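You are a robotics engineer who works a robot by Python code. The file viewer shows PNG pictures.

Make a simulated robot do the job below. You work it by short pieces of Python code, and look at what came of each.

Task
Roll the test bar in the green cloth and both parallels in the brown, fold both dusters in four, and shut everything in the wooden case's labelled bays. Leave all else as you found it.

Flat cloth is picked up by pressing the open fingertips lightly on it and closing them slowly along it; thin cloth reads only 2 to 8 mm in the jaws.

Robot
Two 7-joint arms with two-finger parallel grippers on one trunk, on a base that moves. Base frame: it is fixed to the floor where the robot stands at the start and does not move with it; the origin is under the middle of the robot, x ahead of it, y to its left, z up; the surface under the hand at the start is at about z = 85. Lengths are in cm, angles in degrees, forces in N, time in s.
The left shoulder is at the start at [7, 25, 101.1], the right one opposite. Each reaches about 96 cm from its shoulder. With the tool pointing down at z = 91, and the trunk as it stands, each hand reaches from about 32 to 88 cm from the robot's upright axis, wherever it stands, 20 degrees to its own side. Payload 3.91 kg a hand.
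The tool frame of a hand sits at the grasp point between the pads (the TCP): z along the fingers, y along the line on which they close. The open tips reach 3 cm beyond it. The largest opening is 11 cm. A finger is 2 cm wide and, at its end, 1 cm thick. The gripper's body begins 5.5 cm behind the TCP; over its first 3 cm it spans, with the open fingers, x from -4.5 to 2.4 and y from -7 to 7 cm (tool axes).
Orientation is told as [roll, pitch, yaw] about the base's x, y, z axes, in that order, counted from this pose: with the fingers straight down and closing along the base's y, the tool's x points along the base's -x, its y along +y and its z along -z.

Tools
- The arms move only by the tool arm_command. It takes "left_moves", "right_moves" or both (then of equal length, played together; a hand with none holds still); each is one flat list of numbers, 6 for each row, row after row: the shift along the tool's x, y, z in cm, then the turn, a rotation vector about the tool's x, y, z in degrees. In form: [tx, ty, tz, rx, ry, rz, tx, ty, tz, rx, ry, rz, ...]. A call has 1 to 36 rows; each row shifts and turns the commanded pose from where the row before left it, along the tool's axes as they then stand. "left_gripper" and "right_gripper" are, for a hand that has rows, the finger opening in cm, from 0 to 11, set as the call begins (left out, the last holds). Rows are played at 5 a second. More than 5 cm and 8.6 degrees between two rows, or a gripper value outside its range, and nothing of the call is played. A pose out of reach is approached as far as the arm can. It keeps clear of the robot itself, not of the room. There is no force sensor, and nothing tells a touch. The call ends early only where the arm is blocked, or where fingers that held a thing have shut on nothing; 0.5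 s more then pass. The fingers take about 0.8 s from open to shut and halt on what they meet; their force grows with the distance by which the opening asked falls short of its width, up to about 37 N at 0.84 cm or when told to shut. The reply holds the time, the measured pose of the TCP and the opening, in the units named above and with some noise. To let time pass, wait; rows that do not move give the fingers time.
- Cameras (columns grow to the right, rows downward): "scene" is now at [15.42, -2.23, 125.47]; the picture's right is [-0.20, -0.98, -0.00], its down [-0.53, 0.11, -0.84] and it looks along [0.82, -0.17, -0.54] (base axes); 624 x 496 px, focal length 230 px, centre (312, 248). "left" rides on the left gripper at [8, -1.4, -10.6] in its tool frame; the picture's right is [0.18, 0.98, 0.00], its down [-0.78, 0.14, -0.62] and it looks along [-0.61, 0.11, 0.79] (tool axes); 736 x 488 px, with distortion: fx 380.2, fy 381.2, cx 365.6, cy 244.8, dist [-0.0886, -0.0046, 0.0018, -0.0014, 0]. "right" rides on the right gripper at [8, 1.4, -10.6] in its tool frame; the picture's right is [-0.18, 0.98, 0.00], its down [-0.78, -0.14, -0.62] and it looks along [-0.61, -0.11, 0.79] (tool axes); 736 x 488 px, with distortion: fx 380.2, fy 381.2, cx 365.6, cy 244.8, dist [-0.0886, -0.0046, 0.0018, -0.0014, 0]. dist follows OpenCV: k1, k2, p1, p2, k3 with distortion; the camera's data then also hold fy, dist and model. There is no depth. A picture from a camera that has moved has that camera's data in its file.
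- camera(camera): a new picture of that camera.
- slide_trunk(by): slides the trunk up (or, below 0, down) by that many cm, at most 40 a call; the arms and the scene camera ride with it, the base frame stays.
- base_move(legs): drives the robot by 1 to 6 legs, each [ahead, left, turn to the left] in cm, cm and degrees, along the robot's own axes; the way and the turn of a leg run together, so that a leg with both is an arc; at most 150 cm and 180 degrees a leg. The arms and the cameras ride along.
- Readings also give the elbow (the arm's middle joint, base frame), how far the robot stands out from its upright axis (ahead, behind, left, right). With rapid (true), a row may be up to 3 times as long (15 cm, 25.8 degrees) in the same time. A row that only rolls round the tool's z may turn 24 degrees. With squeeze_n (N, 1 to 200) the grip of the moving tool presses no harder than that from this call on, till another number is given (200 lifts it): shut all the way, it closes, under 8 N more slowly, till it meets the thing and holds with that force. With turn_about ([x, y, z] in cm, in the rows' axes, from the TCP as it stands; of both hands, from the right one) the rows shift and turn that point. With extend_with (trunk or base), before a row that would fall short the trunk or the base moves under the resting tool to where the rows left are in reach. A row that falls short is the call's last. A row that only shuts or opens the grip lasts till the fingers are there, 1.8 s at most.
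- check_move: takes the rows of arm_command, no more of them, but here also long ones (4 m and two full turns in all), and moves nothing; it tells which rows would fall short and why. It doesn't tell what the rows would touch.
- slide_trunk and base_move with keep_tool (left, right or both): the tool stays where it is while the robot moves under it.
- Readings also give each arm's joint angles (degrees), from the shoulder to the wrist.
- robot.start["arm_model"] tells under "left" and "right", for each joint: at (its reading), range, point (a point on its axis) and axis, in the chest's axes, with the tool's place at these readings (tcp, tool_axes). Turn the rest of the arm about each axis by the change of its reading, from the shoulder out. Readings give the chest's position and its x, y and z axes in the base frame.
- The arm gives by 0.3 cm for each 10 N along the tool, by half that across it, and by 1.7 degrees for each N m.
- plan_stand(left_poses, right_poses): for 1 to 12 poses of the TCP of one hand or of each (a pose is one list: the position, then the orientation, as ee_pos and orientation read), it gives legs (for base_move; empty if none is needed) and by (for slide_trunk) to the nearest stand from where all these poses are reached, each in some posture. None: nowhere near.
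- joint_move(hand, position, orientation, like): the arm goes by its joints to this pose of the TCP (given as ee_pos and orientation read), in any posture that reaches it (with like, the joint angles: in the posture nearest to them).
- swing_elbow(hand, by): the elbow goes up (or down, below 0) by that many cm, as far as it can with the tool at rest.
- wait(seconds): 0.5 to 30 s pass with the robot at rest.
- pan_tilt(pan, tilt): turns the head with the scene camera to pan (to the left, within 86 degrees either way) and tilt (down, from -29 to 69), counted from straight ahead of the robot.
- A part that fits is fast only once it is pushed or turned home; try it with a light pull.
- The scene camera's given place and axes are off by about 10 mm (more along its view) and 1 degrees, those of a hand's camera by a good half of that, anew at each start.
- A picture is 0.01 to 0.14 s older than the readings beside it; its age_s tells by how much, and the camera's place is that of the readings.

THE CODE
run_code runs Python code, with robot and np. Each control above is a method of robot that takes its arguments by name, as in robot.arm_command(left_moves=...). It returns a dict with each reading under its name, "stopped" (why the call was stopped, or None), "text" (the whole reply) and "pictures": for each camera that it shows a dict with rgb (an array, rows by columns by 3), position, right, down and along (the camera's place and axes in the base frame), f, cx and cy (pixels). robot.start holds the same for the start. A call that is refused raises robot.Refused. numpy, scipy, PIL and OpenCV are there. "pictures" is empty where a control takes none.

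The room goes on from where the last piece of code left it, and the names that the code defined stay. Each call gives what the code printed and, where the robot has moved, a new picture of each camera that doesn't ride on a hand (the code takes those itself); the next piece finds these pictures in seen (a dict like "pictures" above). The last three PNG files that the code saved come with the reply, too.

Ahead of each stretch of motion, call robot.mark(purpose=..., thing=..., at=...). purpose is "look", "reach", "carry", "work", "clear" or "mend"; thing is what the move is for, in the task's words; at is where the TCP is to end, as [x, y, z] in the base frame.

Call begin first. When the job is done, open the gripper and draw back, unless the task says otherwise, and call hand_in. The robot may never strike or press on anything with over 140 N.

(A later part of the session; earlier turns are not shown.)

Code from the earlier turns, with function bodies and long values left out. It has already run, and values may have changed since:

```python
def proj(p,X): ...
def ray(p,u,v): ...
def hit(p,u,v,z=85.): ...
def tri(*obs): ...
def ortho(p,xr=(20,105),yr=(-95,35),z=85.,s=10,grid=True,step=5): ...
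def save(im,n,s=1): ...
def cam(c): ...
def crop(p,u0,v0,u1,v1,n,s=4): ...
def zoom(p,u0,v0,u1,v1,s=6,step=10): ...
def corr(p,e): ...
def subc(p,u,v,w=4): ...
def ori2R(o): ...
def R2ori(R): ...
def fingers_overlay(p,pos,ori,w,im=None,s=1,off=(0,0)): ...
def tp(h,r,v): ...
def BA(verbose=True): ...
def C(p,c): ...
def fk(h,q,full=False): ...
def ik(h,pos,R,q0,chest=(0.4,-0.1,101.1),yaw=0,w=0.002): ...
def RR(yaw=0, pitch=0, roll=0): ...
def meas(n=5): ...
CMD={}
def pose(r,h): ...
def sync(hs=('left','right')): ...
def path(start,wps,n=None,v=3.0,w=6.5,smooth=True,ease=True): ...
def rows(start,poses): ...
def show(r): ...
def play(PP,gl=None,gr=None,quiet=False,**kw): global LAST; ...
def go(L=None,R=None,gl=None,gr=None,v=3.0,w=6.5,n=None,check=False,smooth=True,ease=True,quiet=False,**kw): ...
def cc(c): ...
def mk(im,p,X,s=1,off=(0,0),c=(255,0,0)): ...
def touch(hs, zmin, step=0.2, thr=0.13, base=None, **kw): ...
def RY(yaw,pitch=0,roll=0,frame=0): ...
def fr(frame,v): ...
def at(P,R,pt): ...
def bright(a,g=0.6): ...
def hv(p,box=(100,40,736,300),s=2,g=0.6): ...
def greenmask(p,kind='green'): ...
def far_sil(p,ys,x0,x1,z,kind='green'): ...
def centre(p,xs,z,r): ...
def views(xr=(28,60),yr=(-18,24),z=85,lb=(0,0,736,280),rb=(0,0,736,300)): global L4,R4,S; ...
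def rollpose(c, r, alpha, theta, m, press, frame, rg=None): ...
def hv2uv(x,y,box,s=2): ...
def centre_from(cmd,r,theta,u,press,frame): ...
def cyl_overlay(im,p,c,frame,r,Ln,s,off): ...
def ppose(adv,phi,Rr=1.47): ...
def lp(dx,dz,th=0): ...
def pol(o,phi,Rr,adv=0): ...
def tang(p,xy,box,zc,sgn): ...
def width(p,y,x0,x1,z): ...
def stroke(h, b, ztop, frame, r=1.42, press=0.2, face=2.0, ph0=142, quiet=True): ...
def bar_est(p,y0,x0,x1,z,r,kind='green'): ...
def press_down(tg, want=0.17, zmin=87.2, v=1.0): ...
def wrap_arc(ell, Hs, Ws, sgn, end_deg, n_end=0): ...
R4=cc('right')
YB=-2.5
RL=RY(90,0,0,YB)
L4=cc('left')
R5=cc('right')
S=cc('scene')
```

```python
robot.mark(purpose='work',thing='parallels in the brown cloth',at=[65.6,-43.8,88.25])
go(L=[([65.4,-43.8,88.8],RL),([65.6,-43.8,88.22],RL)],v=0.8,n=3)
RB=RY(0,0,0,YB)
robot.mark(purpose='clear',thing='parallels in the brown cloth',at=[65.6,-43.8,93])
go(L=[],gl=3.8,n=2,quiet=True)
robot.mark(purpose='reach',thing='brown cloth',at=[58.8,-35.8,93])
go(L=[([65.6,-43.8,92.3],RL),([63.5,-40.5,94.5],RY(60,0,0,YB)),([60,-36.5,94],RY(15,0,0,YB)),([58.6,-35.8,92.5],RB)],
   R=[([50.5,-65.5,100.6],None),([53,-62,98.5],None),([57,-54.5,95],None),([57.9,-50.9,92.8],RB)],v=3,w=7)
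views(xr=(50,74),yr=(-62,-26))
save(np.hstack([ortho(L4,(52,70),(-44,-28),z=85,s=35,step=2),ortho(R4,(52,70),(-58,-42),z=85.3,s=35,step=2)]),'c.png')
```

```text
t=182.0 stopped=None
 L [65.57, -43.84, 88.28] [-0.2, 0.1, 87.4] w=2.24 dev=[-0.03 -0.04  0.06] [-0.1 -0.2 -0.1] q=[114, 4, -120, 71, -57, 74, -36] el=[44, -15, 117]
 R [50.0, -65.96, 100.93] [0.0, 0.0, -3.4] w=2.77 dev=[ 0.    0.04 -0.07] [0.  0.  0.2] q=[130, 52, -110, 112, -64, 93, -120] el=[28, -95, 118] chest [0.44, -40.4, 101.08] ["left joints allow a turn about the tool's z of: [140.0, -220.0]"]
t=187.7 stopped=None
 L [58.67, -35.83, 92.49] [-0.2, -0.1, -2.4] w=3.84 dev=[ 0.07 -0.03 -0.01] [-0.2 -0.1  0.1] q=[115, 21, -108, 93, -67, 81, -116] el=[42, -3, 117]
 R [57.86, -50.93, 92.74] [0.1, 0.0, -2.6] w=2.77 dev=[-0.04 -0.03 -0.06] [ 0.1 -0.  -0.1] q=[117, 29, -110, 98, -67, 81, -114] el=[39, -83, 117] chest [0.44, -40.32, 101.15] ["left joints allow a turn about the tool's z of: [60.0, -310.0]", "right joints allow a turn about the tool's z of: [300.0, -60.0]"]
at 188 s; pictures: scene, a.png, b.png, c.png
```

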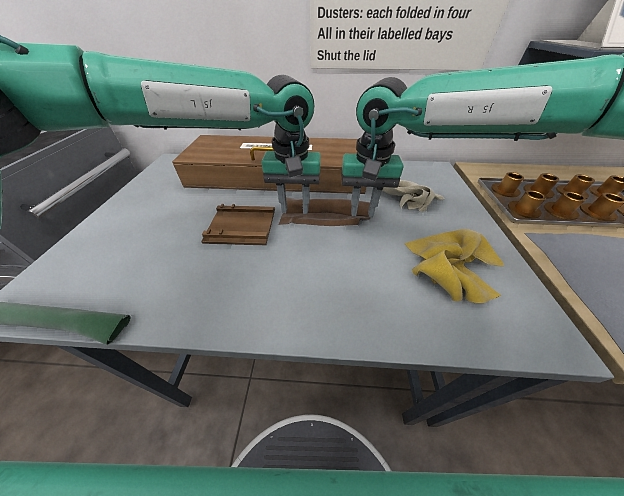

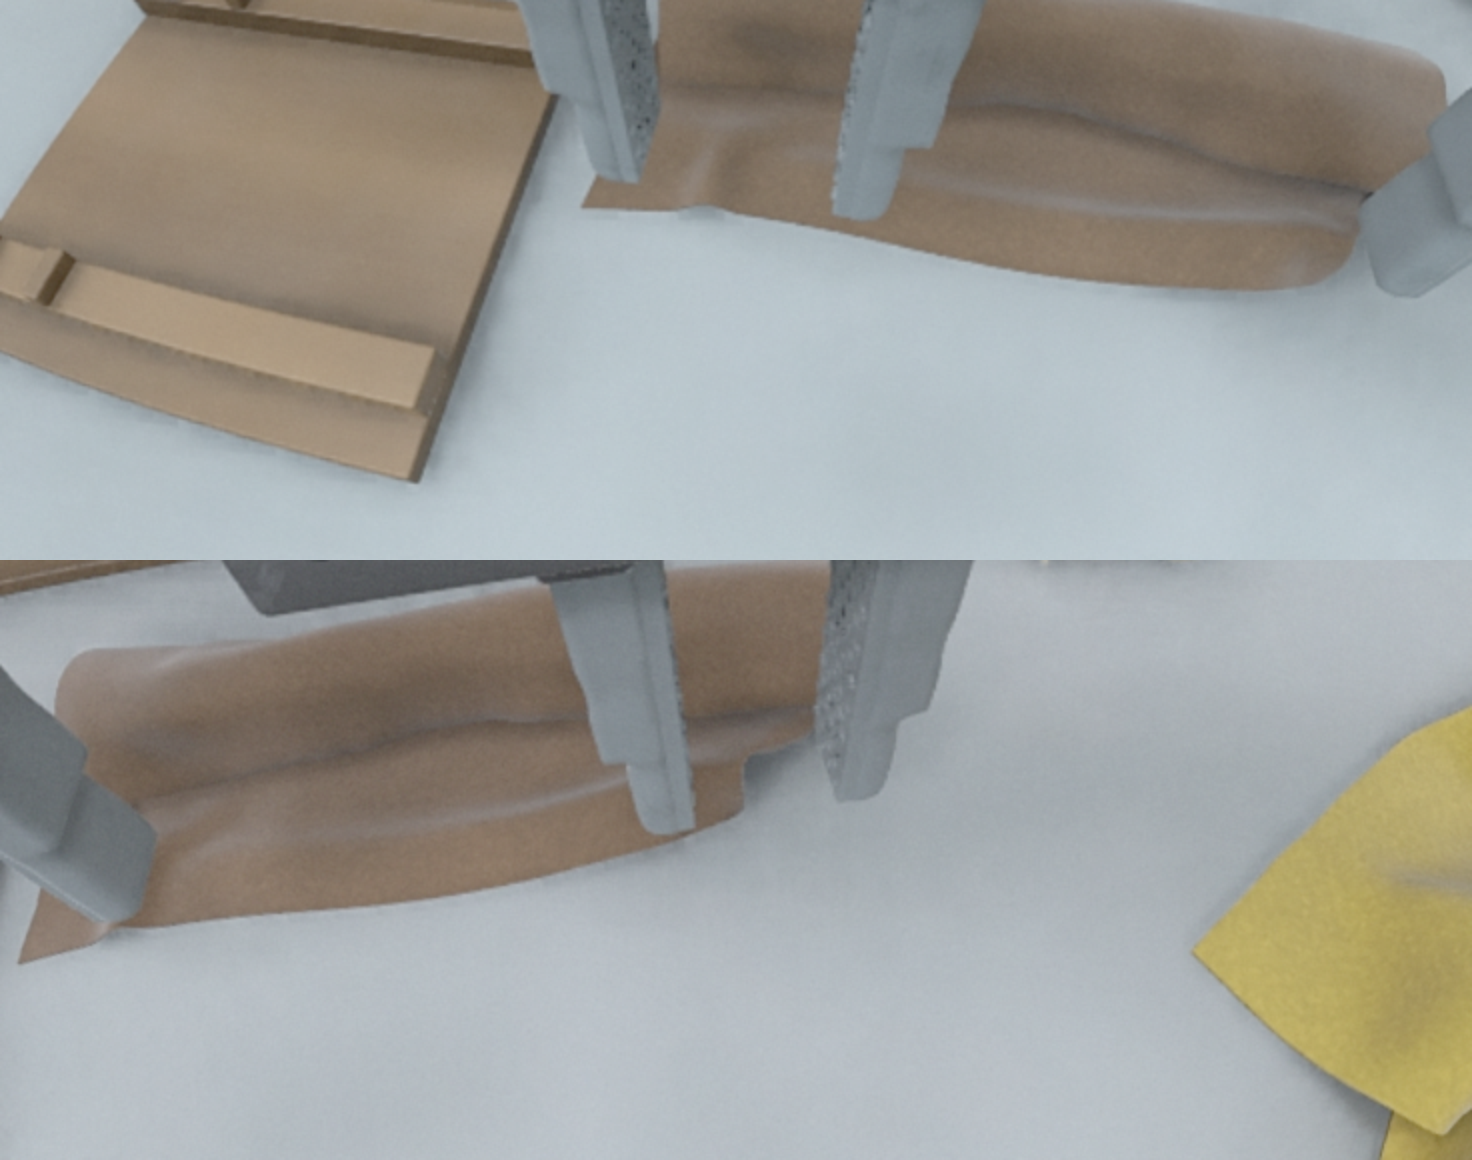

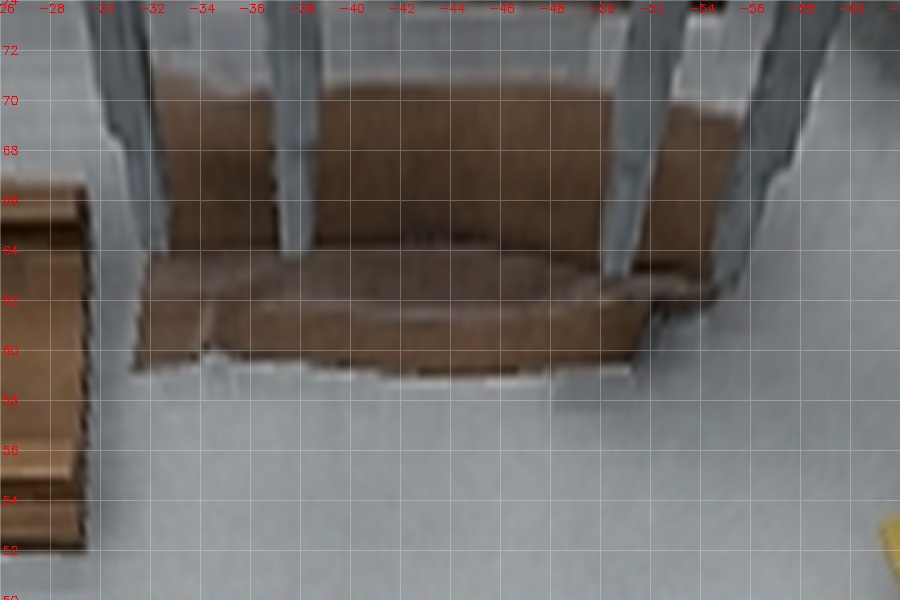

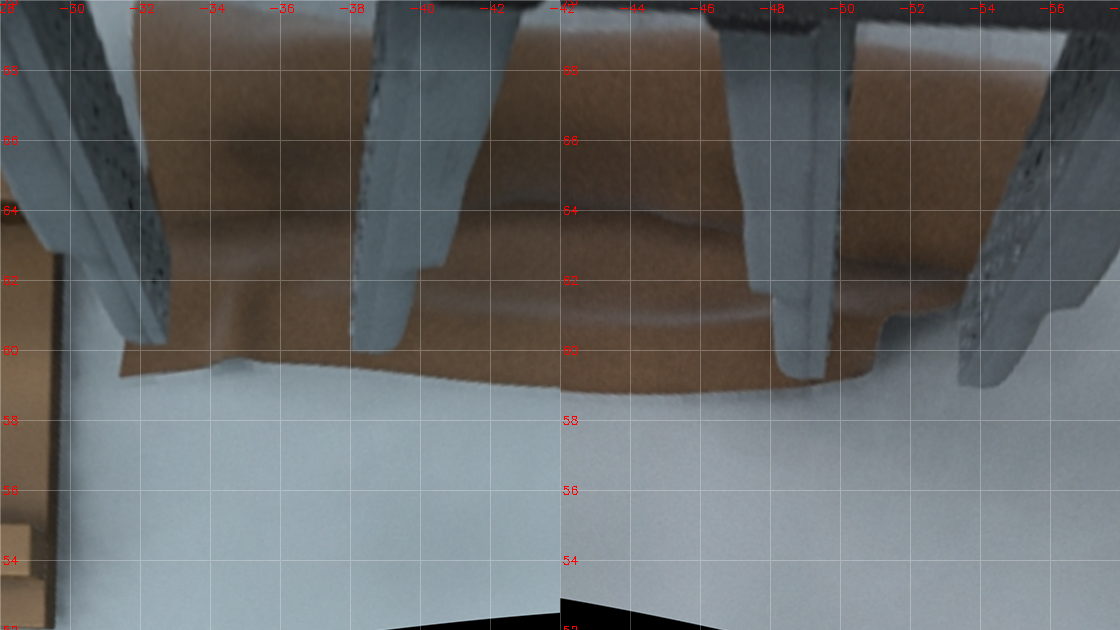

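```python
from scipy.optimize import minimize
def flap(Lf,Lg,H=2.6,W=2.5,N=24):
    ds=Lf/N
    # start wrapped: clamp at the near bottom corner, heading toward me (-x); block spans x 0..W, z 0..H
    s=(np.arange(N)+0.5)*ds
    th0=np.interp(s,[0,0.6,H-0.2,H+0.6,Lf],np.radians([170,95,85,5,0]))
    def xy(th): return np.cumsum(np.cos(th))*ds,np.cumsum(np.sin(th))*ds
    def En(th):
        x,z=xy(th); d=np.diff(np.r_[np.pi,th]); w=np.ones(N); w[0]=2
        pen=np.maximum(0,np.minimum(np.minimum(x,W-x),H-z))
        return 0.5*Lg**3*np.sum(w*d**2)/ds+np.sum(z)*ds+200*np.sum(pen**2)+200*np.sum(np.minimum(z,0)**2)
    th=th0.copy()
    for k in range(150):
        r=minimize(lambda t:En(t)+3*np.sum((t-th)**2)*ds,th,method='L-BFGS-B'); 
        if np.abs(r.x-th).max()<2e-4: break
        th=r.x
    x,z=xy(th); return x[-1].round(1),z[-1].round(1),x.min().round(1),z.max().round(1)
for Lf in(5.5,6.3,7.0):
    print(Lf,[(Lg,flap(Lf,Lg)) for Lg in(0.8,1.0,1.15,1.3)])
```

```text
5.5 [(0.8, (np.float64(-1.0), np.float64(-0.0), np.float64(-3.0), np.float64(0.7))), (1.0, (np.float64(-0.7), np.float64(-0.0), np.float64(-2.7), np.float64(0.9))), (1.15, (np.float64(-5.5), np.float64(-0.0), np.float64(-5.5), np.float64(-0.0))), (1.3, (np.float64(-5.5), np.float64(-0.0), np.float64(-5.5), np.float64(-0.0)))]
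6.3 [(0.8, (np.float64(3.0), np.float64(2.3), np.float64(-0.8), np.float64(2.7))), (1.0, (np.float64(3.0), np.float64(2.4), np.float64(-0.8), np.float64(2.7))), (1.15, (np.float64(3.0), np.float64(2.4), np.float64(-0.8), np.float64(2.7))), (1.3, (np.float64(2.8), np.float64(2.5), np.float64(-1.0), np.float64(2.7)))]
7.0 [(0.8, (np.float64(3.1), np.float64(1.4), np.float64(-0.9), np.float64(2.7))), (1.0, (np.float64(3.3), np.float64(1.6), np.float64(-0.9), np.float64(2.7))), (1.15, (np.float64(3.4), np.float64(1.7), np.float64(-0.9), np.float64(2.8))), (1.3, (np.float64(3.5), np.float64(1.9), np.float64(-0.9), np.float64(2.8)))]
at 188 s; pictures: none, as the robot has not moved
```

```python
robot.mark(purpose='work',thing='parallels in the brown cloth',at=[66.2,-36.6,88.25])
go(L=[([60.3,-36.3,89.6],RB),([61.8,-36.4,88.3],RB),([63.4,-36.5,88.25],RB)],
   R=[([59.5,-51.0,89.9],RB),([60.8,-51.05,88.65],RB),([62.5,-51.1,88.6],RB)],gl=2.8,gr=2.8,v=1.6,quiet=True)
go(L=[([66.2,-36.6,88.25],RB)],R=[([65.3,-51.2,88.6],RB)],v=0.6)
views(xr=(50,76),yr=(-62,-26))
save(np.hstack([ortho(L4,(54,72),(-44,-28),z=85,s=35,step=2),ortho(R4,(54,72),(-58,-42),z=85.3,s=35,step=2)]),'c.png')
```

```text
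t=191.0 stopped=None
 L [66.15, -36.65, 88.26] [-0.1, 0.2, -2.4] w=2.74 dev=[-0.05 -0.05  0.01] [-0.1  0.2  0.1] q=[108, 15, -110, 77, -69, 80, -125] el=[44, -7, 113]
 R [65.19, -51.17, 88.57] [0.2, 0.1, -2.6] w=2.77 dev=[-0.11  0.03 -0.03] [ 0.2  0.1 -0.1] q=[111, 24, -112, 84, -70, 80, -123] el=[42, -80, 114] chest [0.47, -40.3, 101.16] ["left joints allow a turn about the tool's z of: [40.0, -310.0]", "right joints allow a turn about the tool's z of: [310.0, -50.0]"]
at 191 s; pictures: scene, a.png, b.png, c.png
```

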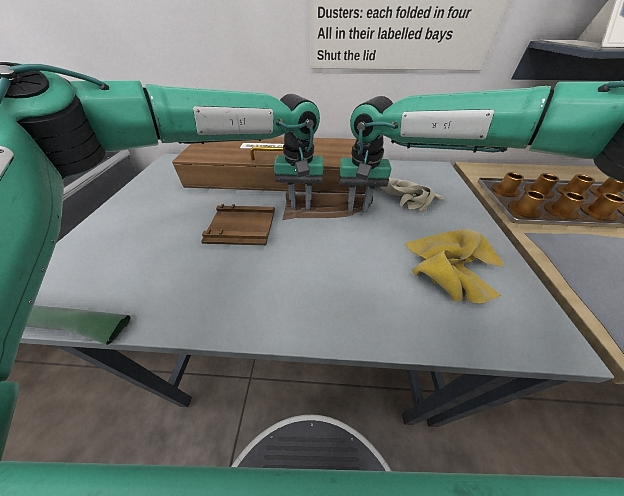

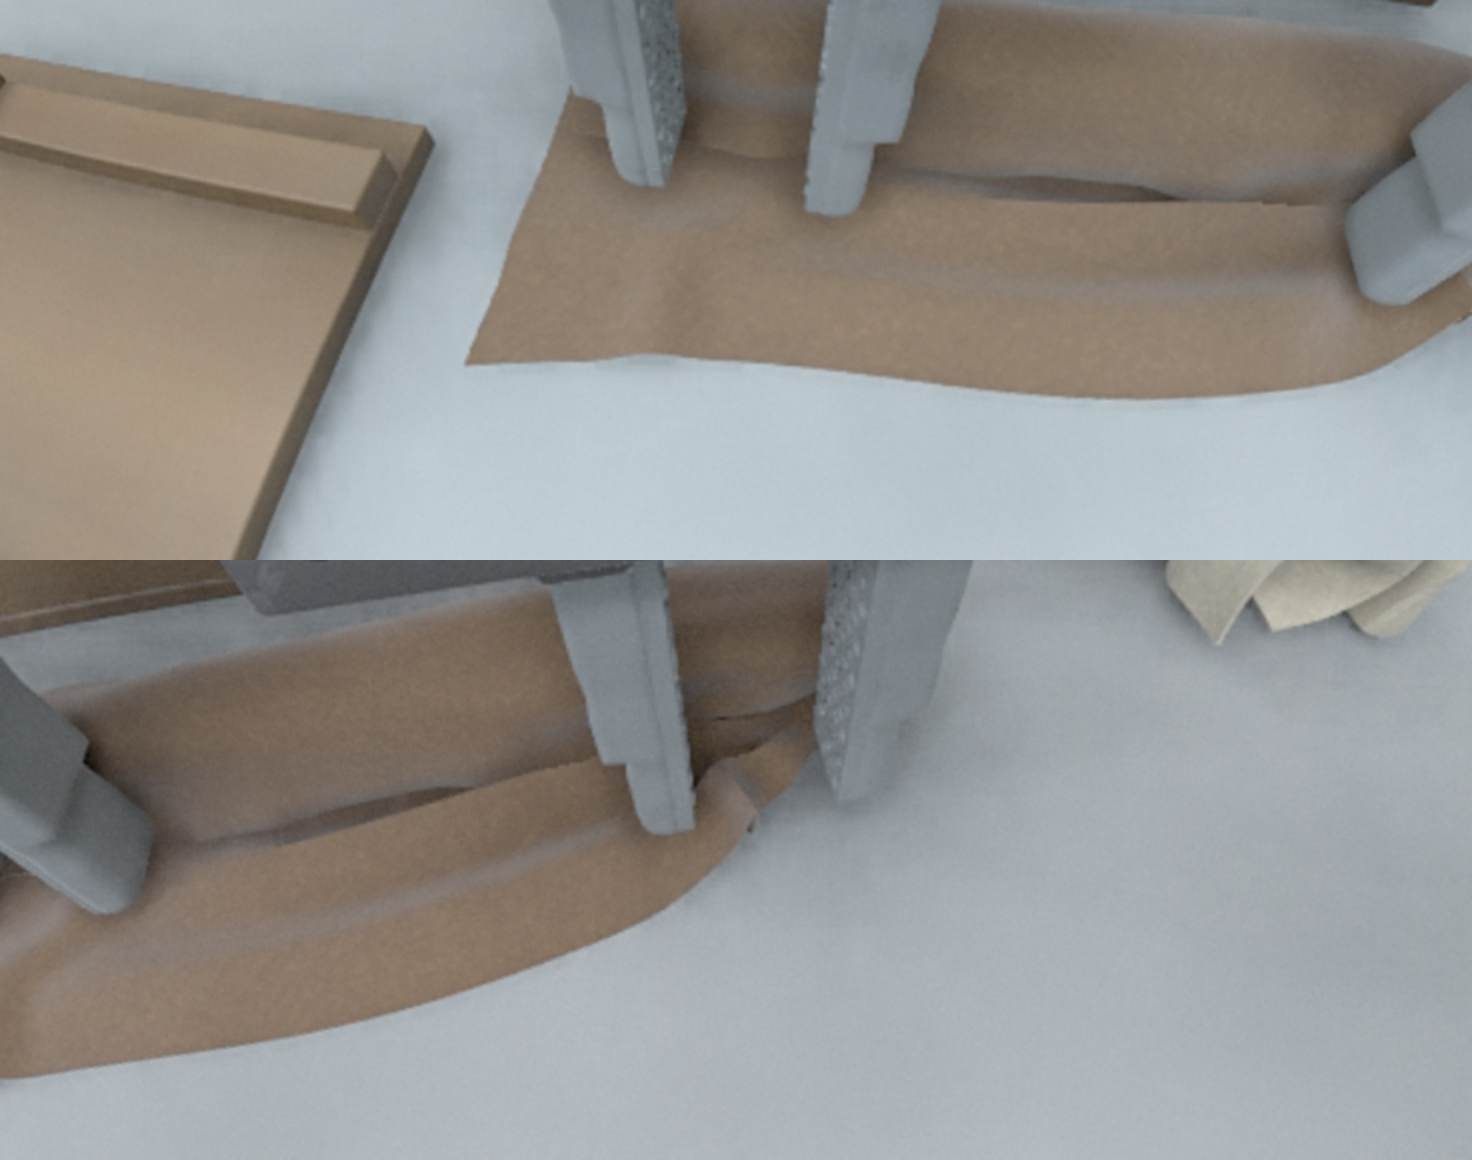

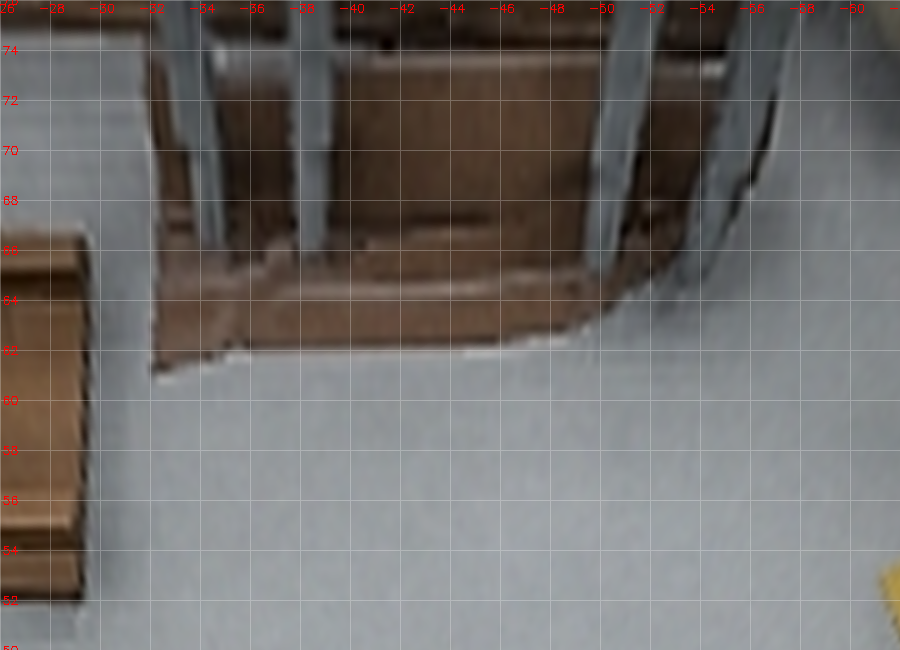

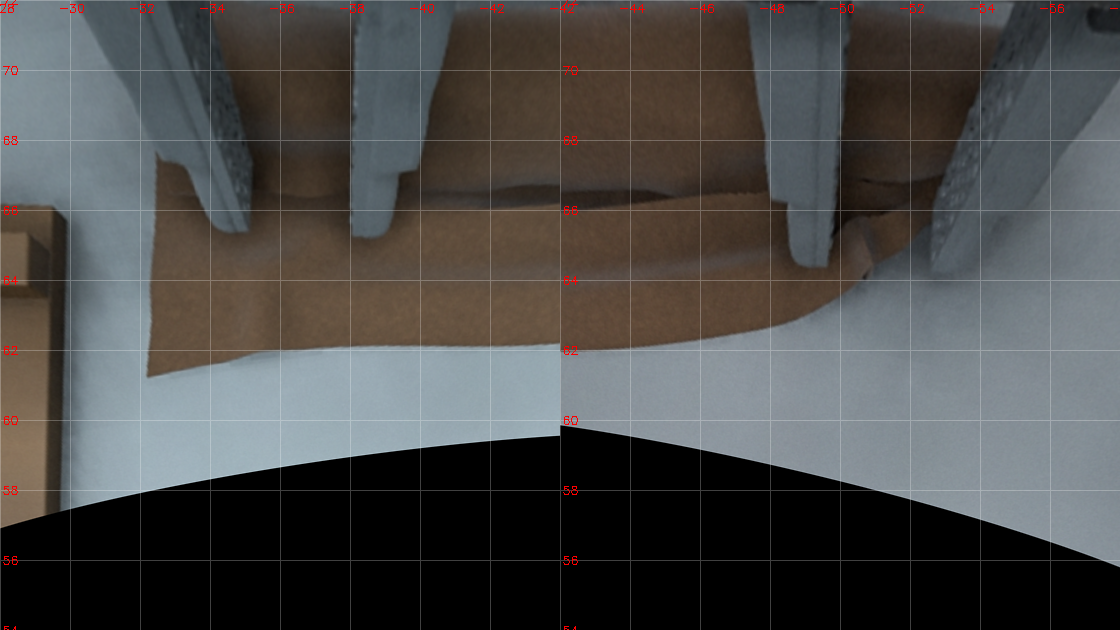

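```python
robot.mark(purpose='reach',thing='brown cloth',at=[61.2,-34.9,88.9])
Lw=[([64,-36.0,88.2],RB),([62,-35.3,88.2],RB),([61.0,-35.0,89.0],RB)]
Rw=[([63.2,-50.4,88.5],RB),([61.5,-49.6,88.5],RB),([60.6,-49.2,89.3],RB)]
r=go(L=Lw,R=Rw,v=1.0,check=True)
go(L=Lw,R=Rw,v=1.0)
views(xr=(50,76),yr=(-62,-26))
save(np.hstack([ortho(L4,(54,72),(-44,-28),z=85,s=35,step=2),ortho(R4,(54,72),(-58,-42),z=85.3,s=35,step=2)]),'c.png')
```

```text
7 rows; every row is in reach
t=192.9 stopped=None
 L [60.95, -34.97, 89.0] [-0.1, 0.1, -2.4] w=2.74 dev=[-0.05  0.03  0.  ] [-0.1  0.1  0.1] q=[111, 21, -109, 90, -70, 79, -118] el=[43, -3, 114]
 R [60.53, -49.15, 89.28] [0.2, 0.0, -2.6] w=2.77 dev=[-0.07  0.05 -0.02] [ 0.2 -0.  -0.1] q=[114, 25, -112, 93, -69, 78, -115] el=[41, -80, 115] chest [0.45, -40.28, 101.18] ["left joints allow a turn about the tool's z of: [50.0, -310.0]", "right joints allow a turn about the tool's z of: [300.0, -60.0]"]
at 193 s; pictures: scene, a.png, b.png, c.png
```

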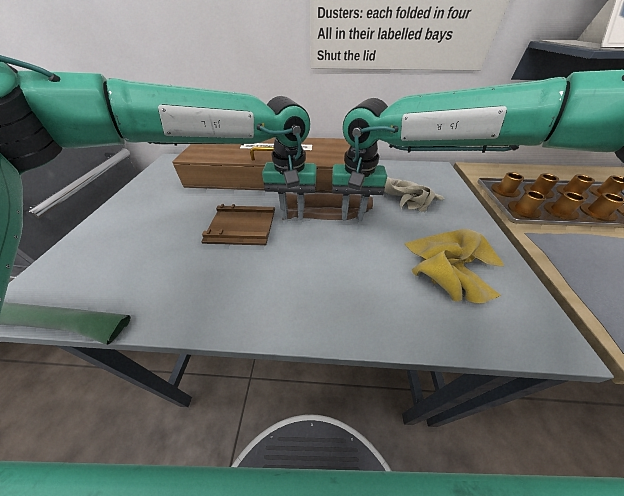

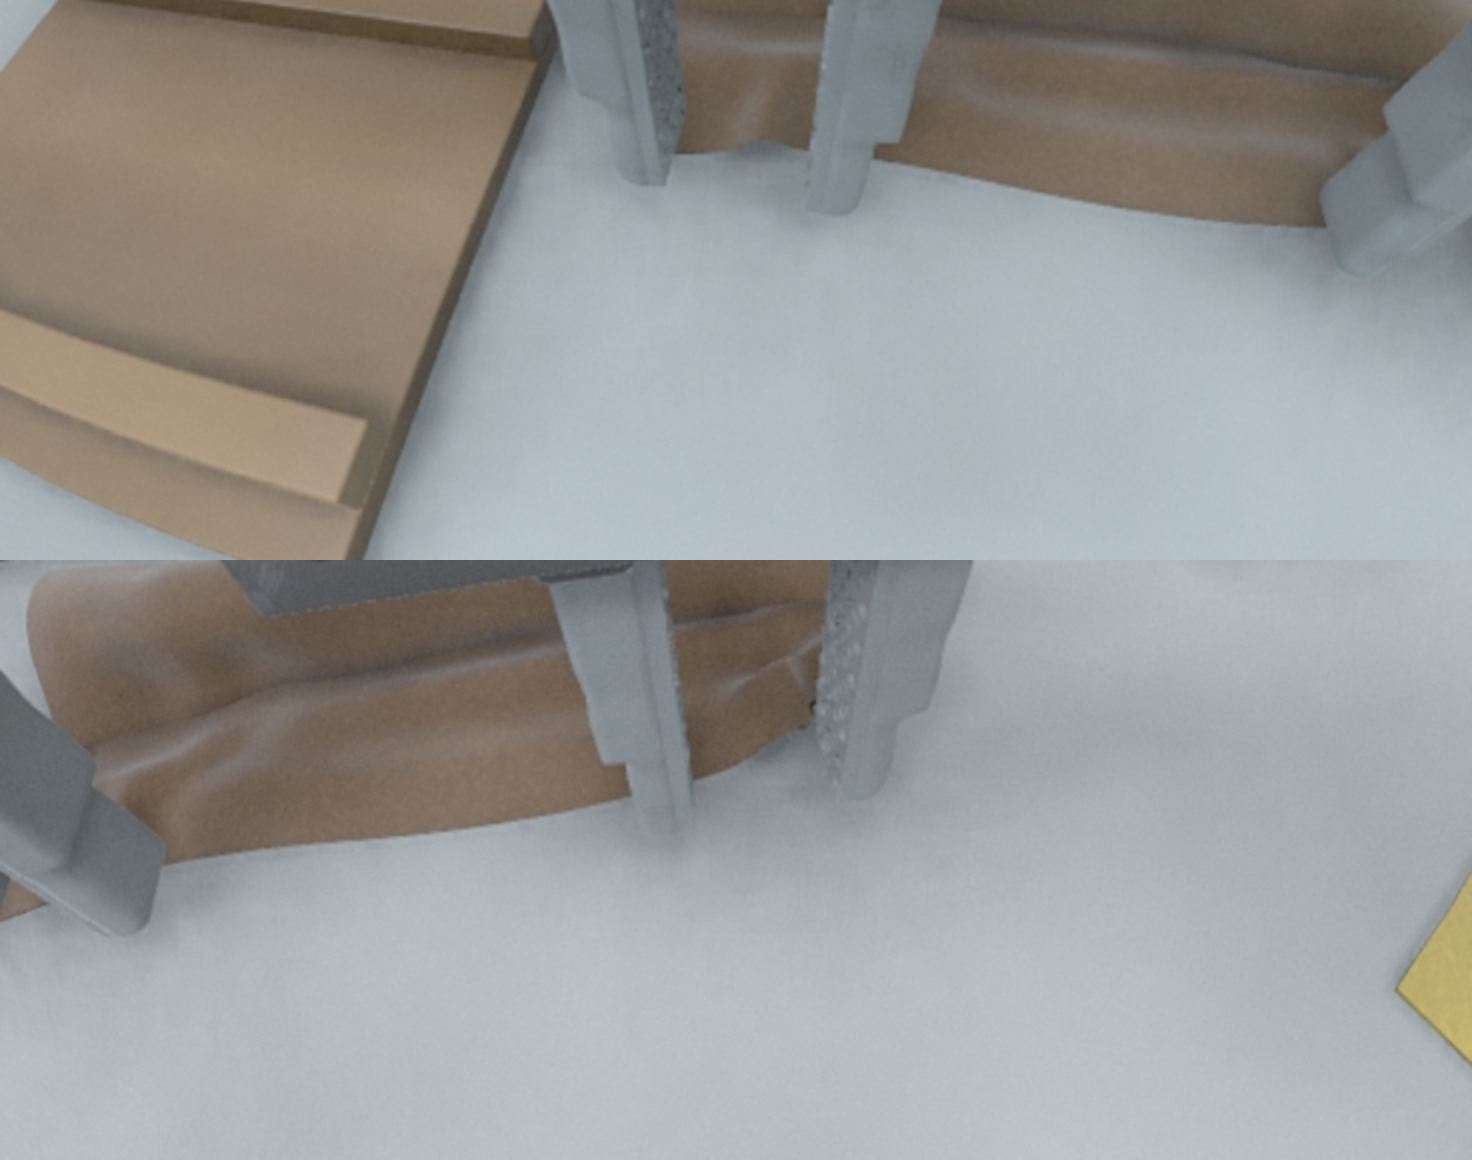

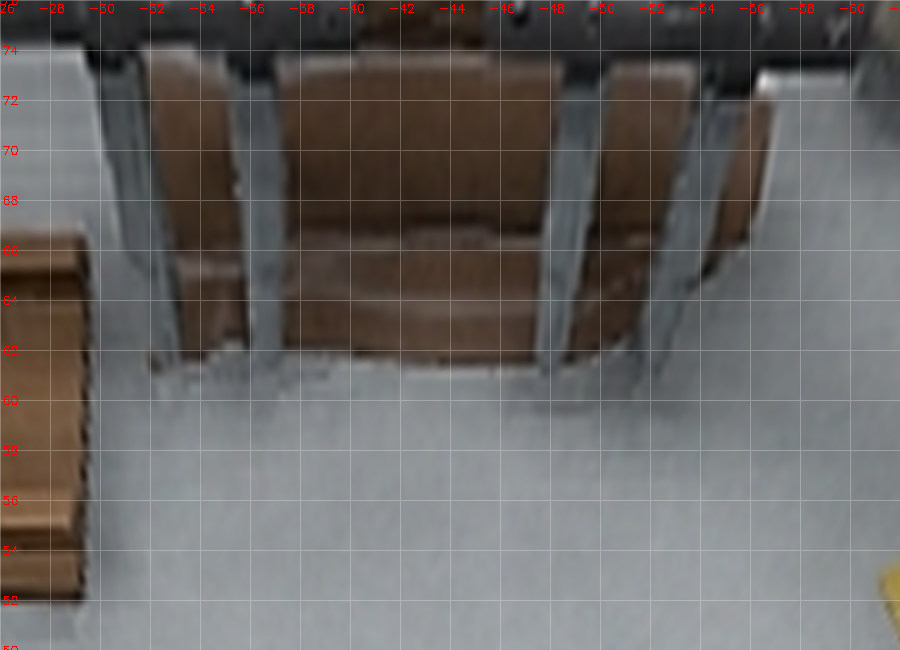

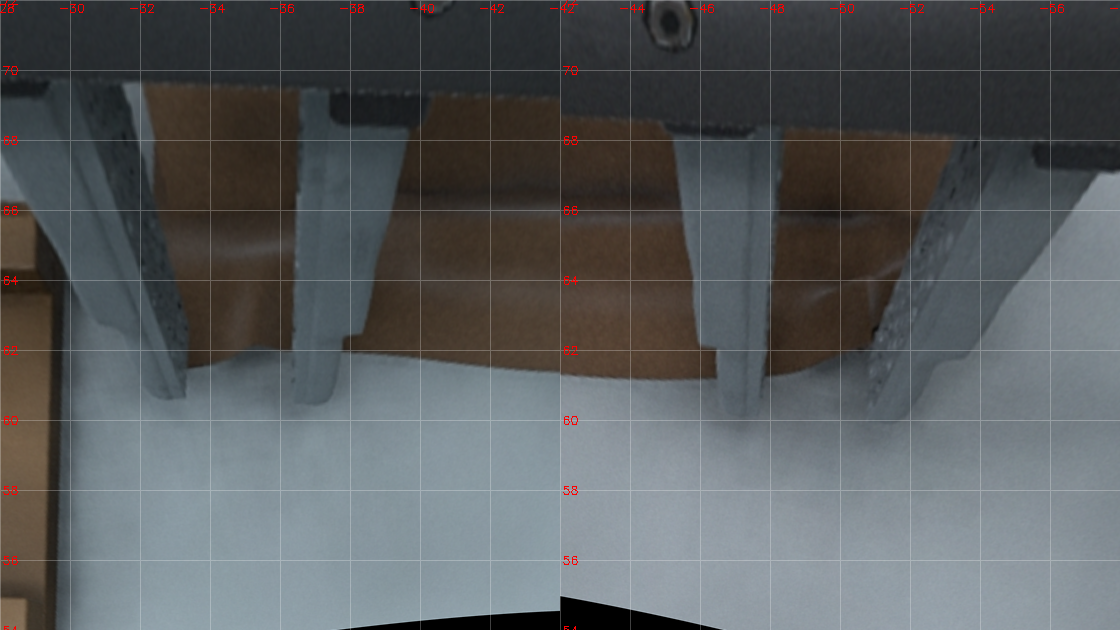

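```python
robot.mark(purpose='reach',thing='brown cloth',at=[62.1,-34.9,87.7])
go(L=[([62.1,-34.9,88.7],RB)],R=[([61.9,-49.1,89.0],RB)],gl=2.4,gr=2.4,n=2,quiet=True)
ex=press_down({'left':(np.array([62.1,-34.9,87.7]),RB),'right':(np.array([61.9,-49.1,88.05]),RB)})
print(ex)
robot.mark(purpose='work',thing='brown cloth',at=[66.3,-35.3,92.3])
go(L=[(CMD['left'][0]+[0,-0.35,max(0,ex['left'])],None)],R=[(CMD['right'][0]+[0,0.35,max(0,ex['right'])],None)],gl=0,gr=0,n=5,squeeze_n=7,quiet=True)
go(L=[],R=[],gl=0,gr=0,n=1,squeeze_n=14)
```

```text
{'left': (np.float64(0.15), 87.77), 'right': (np.float64(0.24), 88.19)}
{'left': np.float64(-0.02000000000000854), 'right': np.float64(0.06999999999999487)}
t=198.1 stopped=None
 L [62.1, -35.27, 87.94] [-0.2, -0.4, -2.5] w=0.25 dev=[ 0.   -0.02  0.24] [-0.2 -0.4 -0. ] q=[111, 20, -110, 88, -70, 78, -120] el=[43, -4, 114]
 R [61.79, -48.69, 88.17] [0.0, 0.1, -2.5] w=0.17 dev=[-0.11  0.06  0.05] [0.  0.1 0. ] q=[112, 23, -112, 90, -70, 78, -117] el=[42, -80, 114] chest [0.39, -40.28, 101.07] ["left joints allow a turn about the tool's z of: [50.0, -310.0]", "right joints allow a turn about the tool's z of: [300.0, -50.0]"]
at 198 s; pictures: scene
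```

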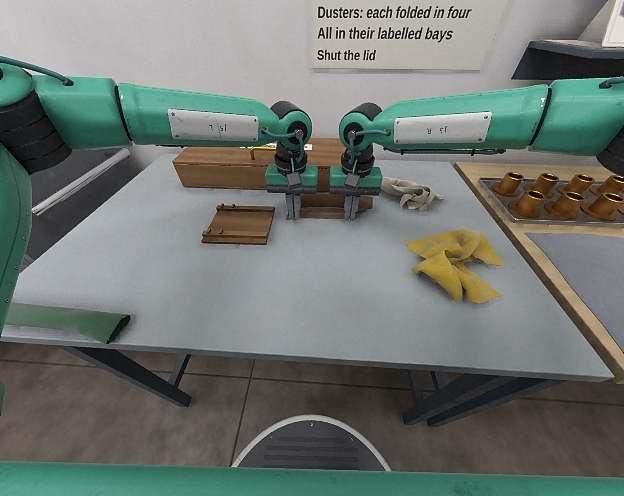

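```python
PV={'left':np.array([67.35,-35.3,84.95]),'right':np.array([66.4,-48.75,85.25])}
EL={'left':4.7,'right':4.2}
def Ep(h,dx,dz,pitch=0): return at(PV[h]+fr(YB,[dx,0,0])+[0,0,dz],RY(0,pitch,0,YB),[-1,0,3])
def arcw(h):
    l=EL[h]; w=[Ep(h,-l*np.cos(a),l*np.sin(a)) for a in np.radians([10,35,62])]
    l2=l-2.65
    w+=[Ep(h,-0.1,l+0.1,2),Ep(h,l2*0.75,2.65+l2*0.8,6)]
    return w
robot.mark(purpose='work',thing='brown cloth',at=list(arcw('left')[-1][0]))
go(L=arcw('left'),R=arcw('right'),v=1.1)
views(xr=(50,78),yr=(-62,-26),lb=(100,0,736,280),rb=(0,0,636,280))
save(zoom(S,260,160,400,240,8),'c.png')
```

```text
t=201.2 stopped=None
 L [68.14, -35.4, 92.36] [-0.2, 5.6, -2.6] w=0.17 dev=[-0.07 -0.06  0.03] [-0.2 -0.4 -0.1] q=[109, 13, -107, 67, -64, 90, -132] el=[44, -8, 113]
 R [66.81, -48.66, 92.24] [-0.3, 5.8, -2.3] w=0.2 dev=[-0.07  0.11  0.01] [-0.3 -0.2  0.2] q=[111, 18, -109, 73, -63, 88, -128] el=[43, -76, 114] chest [0.49, -40.31, 101.13] ["left joints allow a turn about the tool's z of: [40.0, -320.0]", "right joints allow a turn about the tool's z of: [310.0, -40.0]"]
at 201 s; pictures: scene, a.png, b.png, c.png
```

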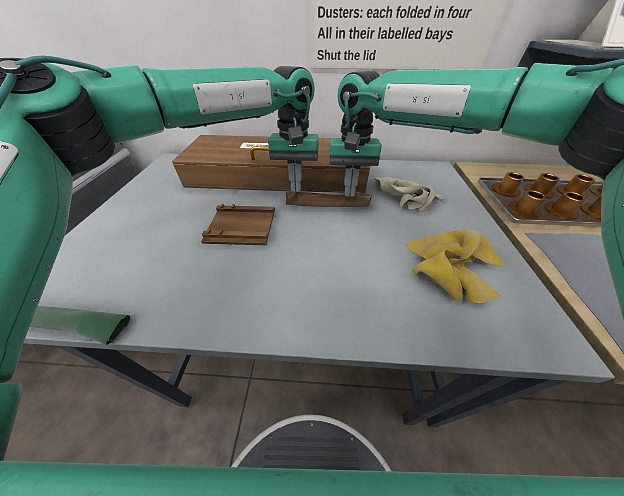

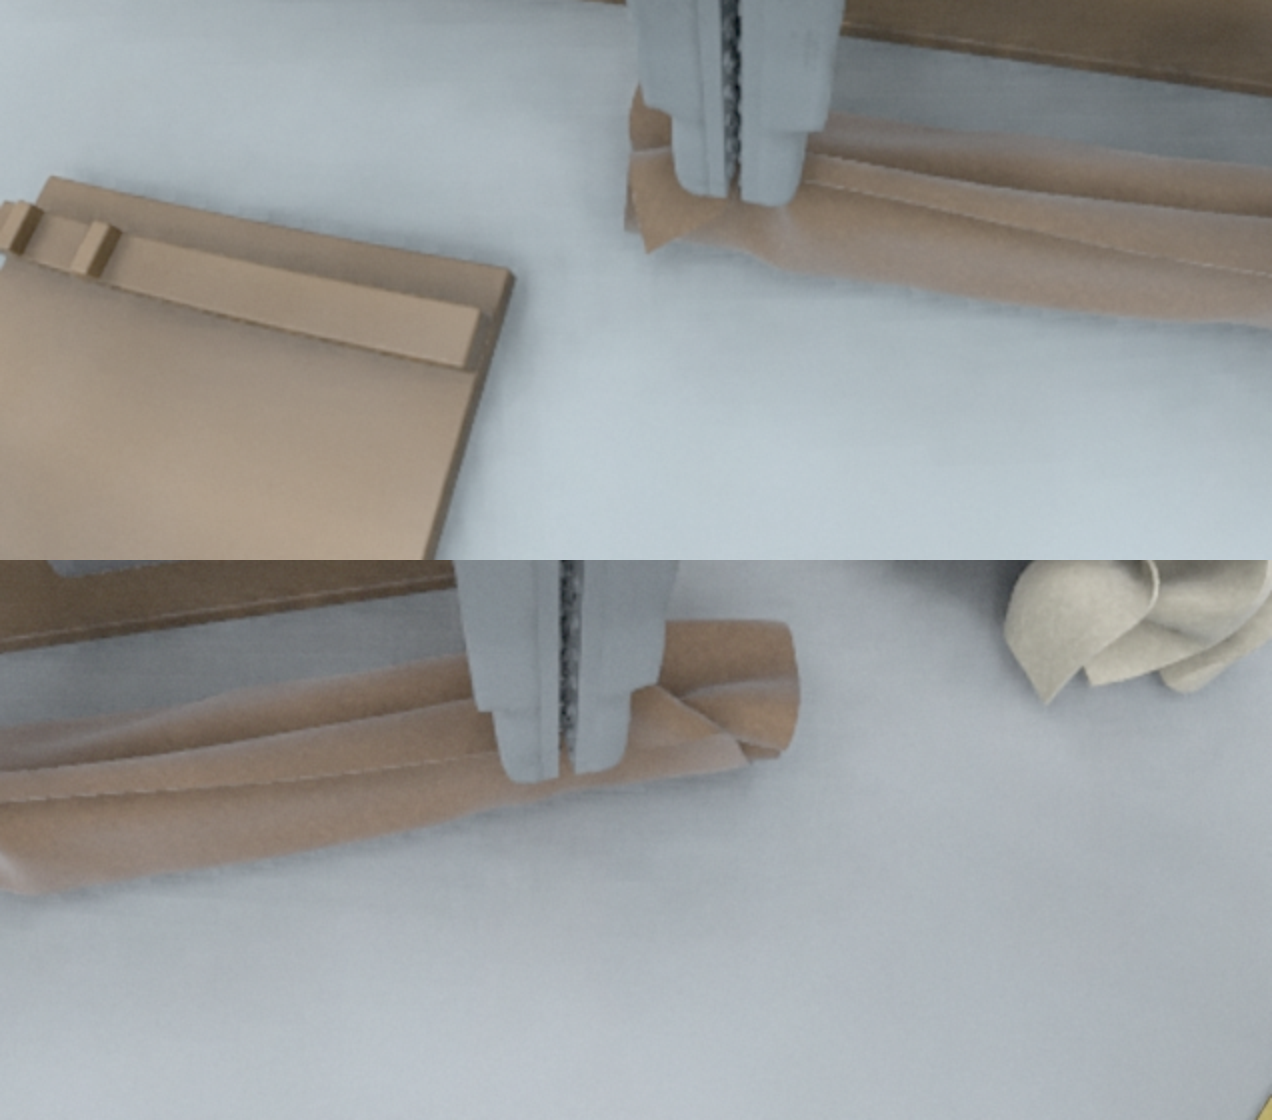

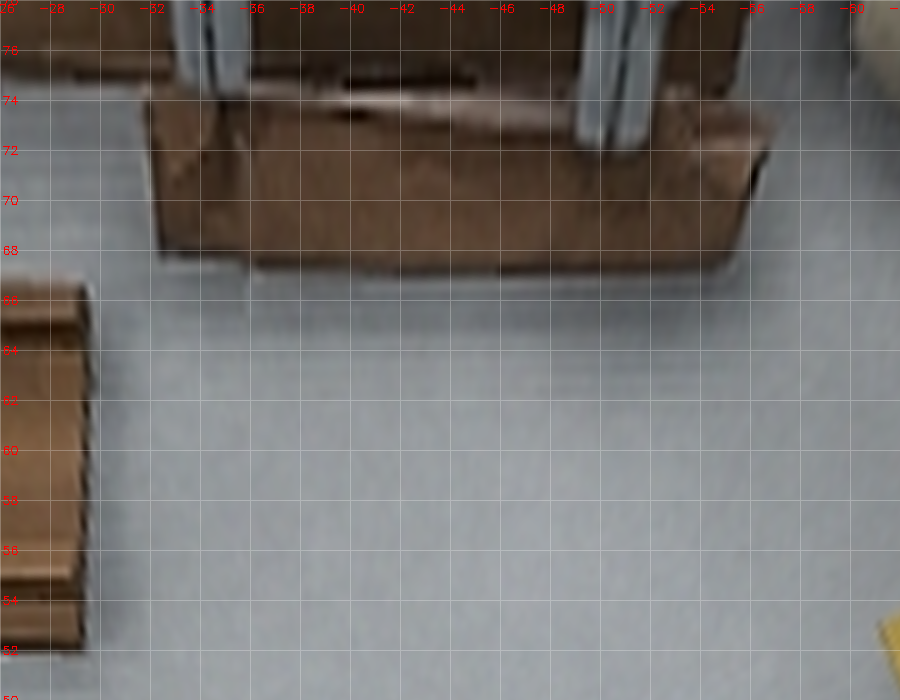

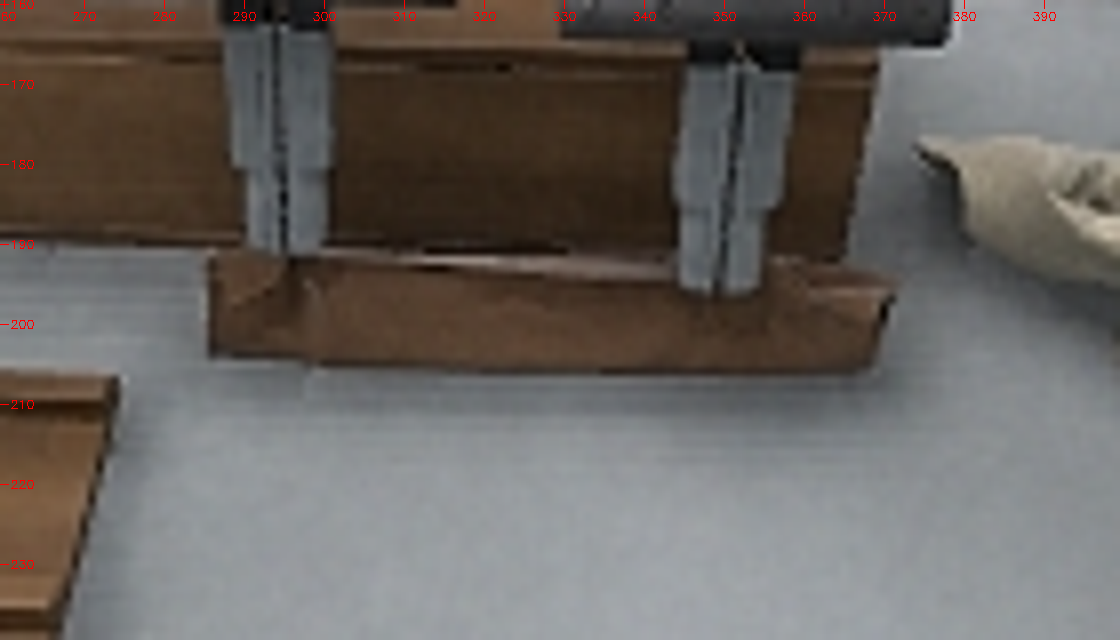

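```python
robot.mark(purpose='work',thing='brown cloth',at=list(Ep('left',2.6,3.05,6)[0]))
go(L=[Ep('left',2.2,3.6,6),Ep('left',2.7,3.05,6)],R=[Ep('right',1.9,3.55,6),Ep('right',2.4,3.05,6)],v=0.6,quiet=True)
L4=cc('left'); R4=cc('right'); im0=np.hstack([hv(L4,(100,0,500,240),1.6),hv(R4,(236,0,636,240),1.6)])
go(L=[],R=[],gl=2.6,gr=2.6,n=2,quiet=True)
go(L=[Ep('left',3.8,3.0,2),Ep('left',4.9,2.7,-3)],R=[Ep('right',3.7,3.0,2),Ep('right',5.0,2.7,-3)],v=0.7)
L4=cc('left'); R4=cc('right'); im1=np.hstack([hv(L4,(100,0,500,240),1.6),hv(R4,(236,0,636,240),1.6)])
save(np.vstack([im0,im1]),'a.png')
S=cc('scene'); save(zoom(S,260,160,400,240,8),'c.png')
```

```text
t=204.7 stopped=None
 L [71.09, -35.5, 90.64] [0.0, -3.0, -2.7] w=2.58 dev=[-0.   -0.04  0.05] [ 0.   0.  -0.2] q=[109, 13, -109, 67, -70, 82, -132] el=[45, -8, 113]
 R [70.22, -48.92, 90.91] [0.1, -2.9, -2.3] w=2.58 dev=[-0.02 -0.    0.02] [0.1 0.1 0.2] q=[111, 18, -111, 72, -69, 81, -128] el=[43, -76, 114] chest [0.48, -40.3, 101.08] ["left joints allow a turn about the tool's z of: [40.0, -320.0]", "right joints allow a turn about the tool's z of: [310.0, -40.0]"]
at 205 s; pictures: scene, a.png, c.png
```

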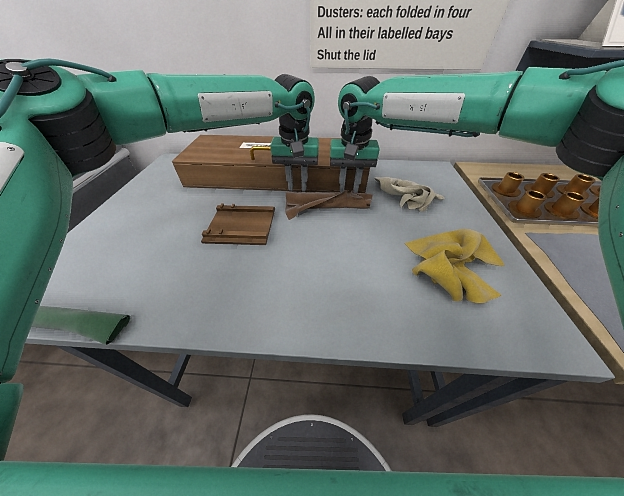

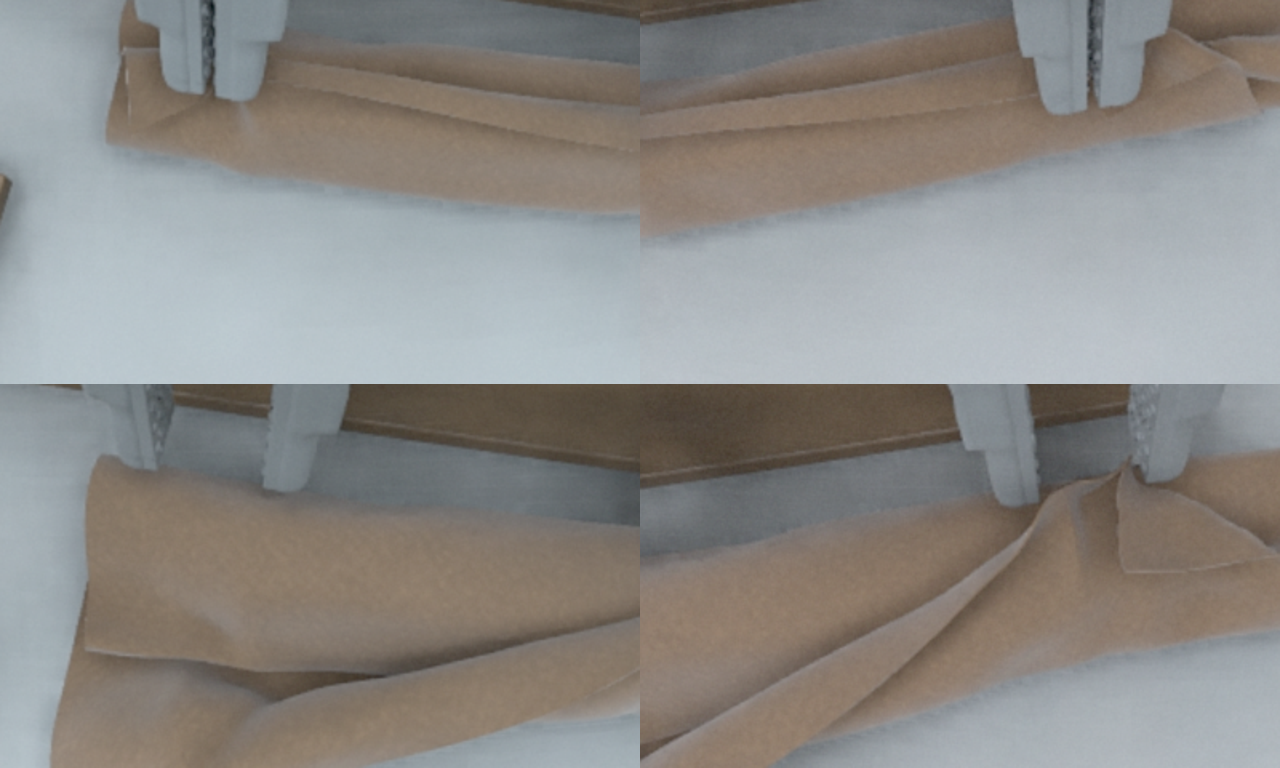

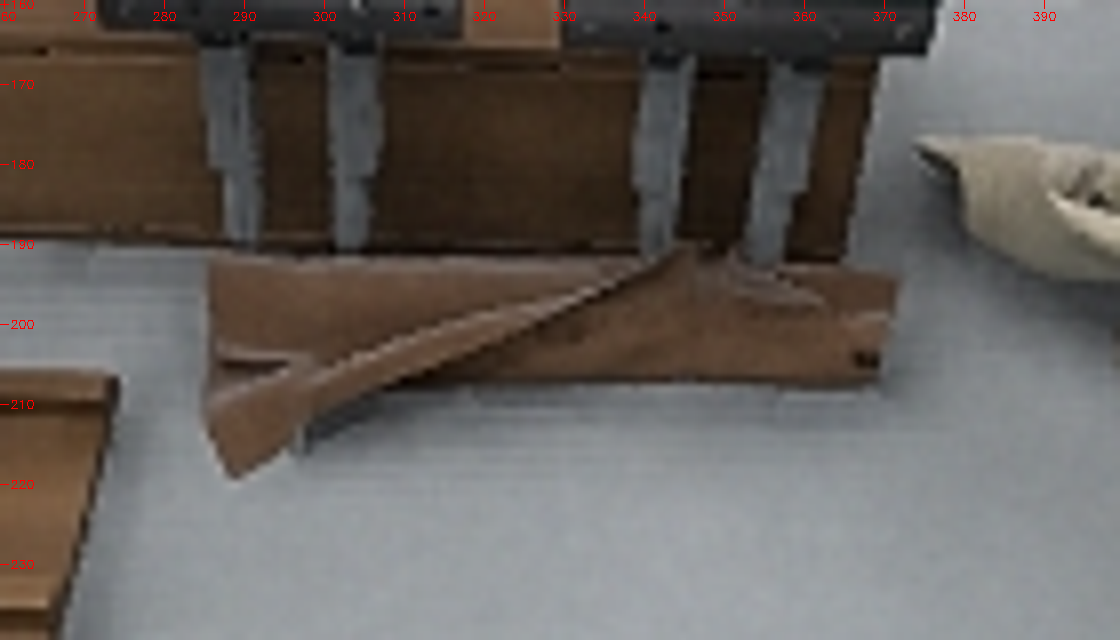

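```python
YC=-2.4
robot.mark(purpose='reach',thing='lid of the wooden case',at=[77.3,-28,102.5])
pl,pr=CMD['left'][0].copy(),CMD['right'][0].copy()
Lw=[(pl+[0,0,3.5],None),([71,-34,99.5],RY(15,0,0,YC)),([74,-30.5,102.3],RY(55,0,0,YC)),([77.3,-28,102.5],RY(90,0,0,YC))]
Rw=[(pr+[0,0,3.5],None),([71,-52,99.5],RY(0,0,0,YC)),([73,-58,102],RY(10,0,0,YC)),([74,-62,103],RY(20,0,0,YC))]
go(L=Lw,R=Rw,v=3,w=7,check=True)
go(L=Lw,R=Rw,gl=4.0,v=3,w=7)
S=cc('scene'); L4=cc('left'); R4=cc('right')
save(hv(L4,(0,0,736,488),1.8),'a.png'); save(hv(R4,(0,0,736,488),1.8),'b.png'); save(zoom(S,160,90,460,240,4),'c.png')
```

```text
17 rows; every row is in reach
t=209.4 stopped=None
 L [77.24, -27.96, 102.58] [0.0, 0.0, 87.6] w=3.98 dev=[-0.06  0.04  0.08] [0. 0. 0.] q=[115, 7, -117, 40, -57, 95, -64] el=[43, -12, 117]
 R [73.92, -61.94, 102.97] [0.0, -0.2, 17.6] w=2.58 dev=[-0.08  0.06 -0.03] [ 0.1 -0.2 -0. ] q=[115, 23, -107, 57, -67, 97, -166] el=[41, -79, 117] chest [0.49, -40.31, 101.1] ["left joints allow a turn about the tool's z of: [110.0, -240.0]", "right joints allow a turn about the tool's z of: [350.0, 0.0]"]
at 209 s; pictures: scene, a.png, b.png, c.png
```

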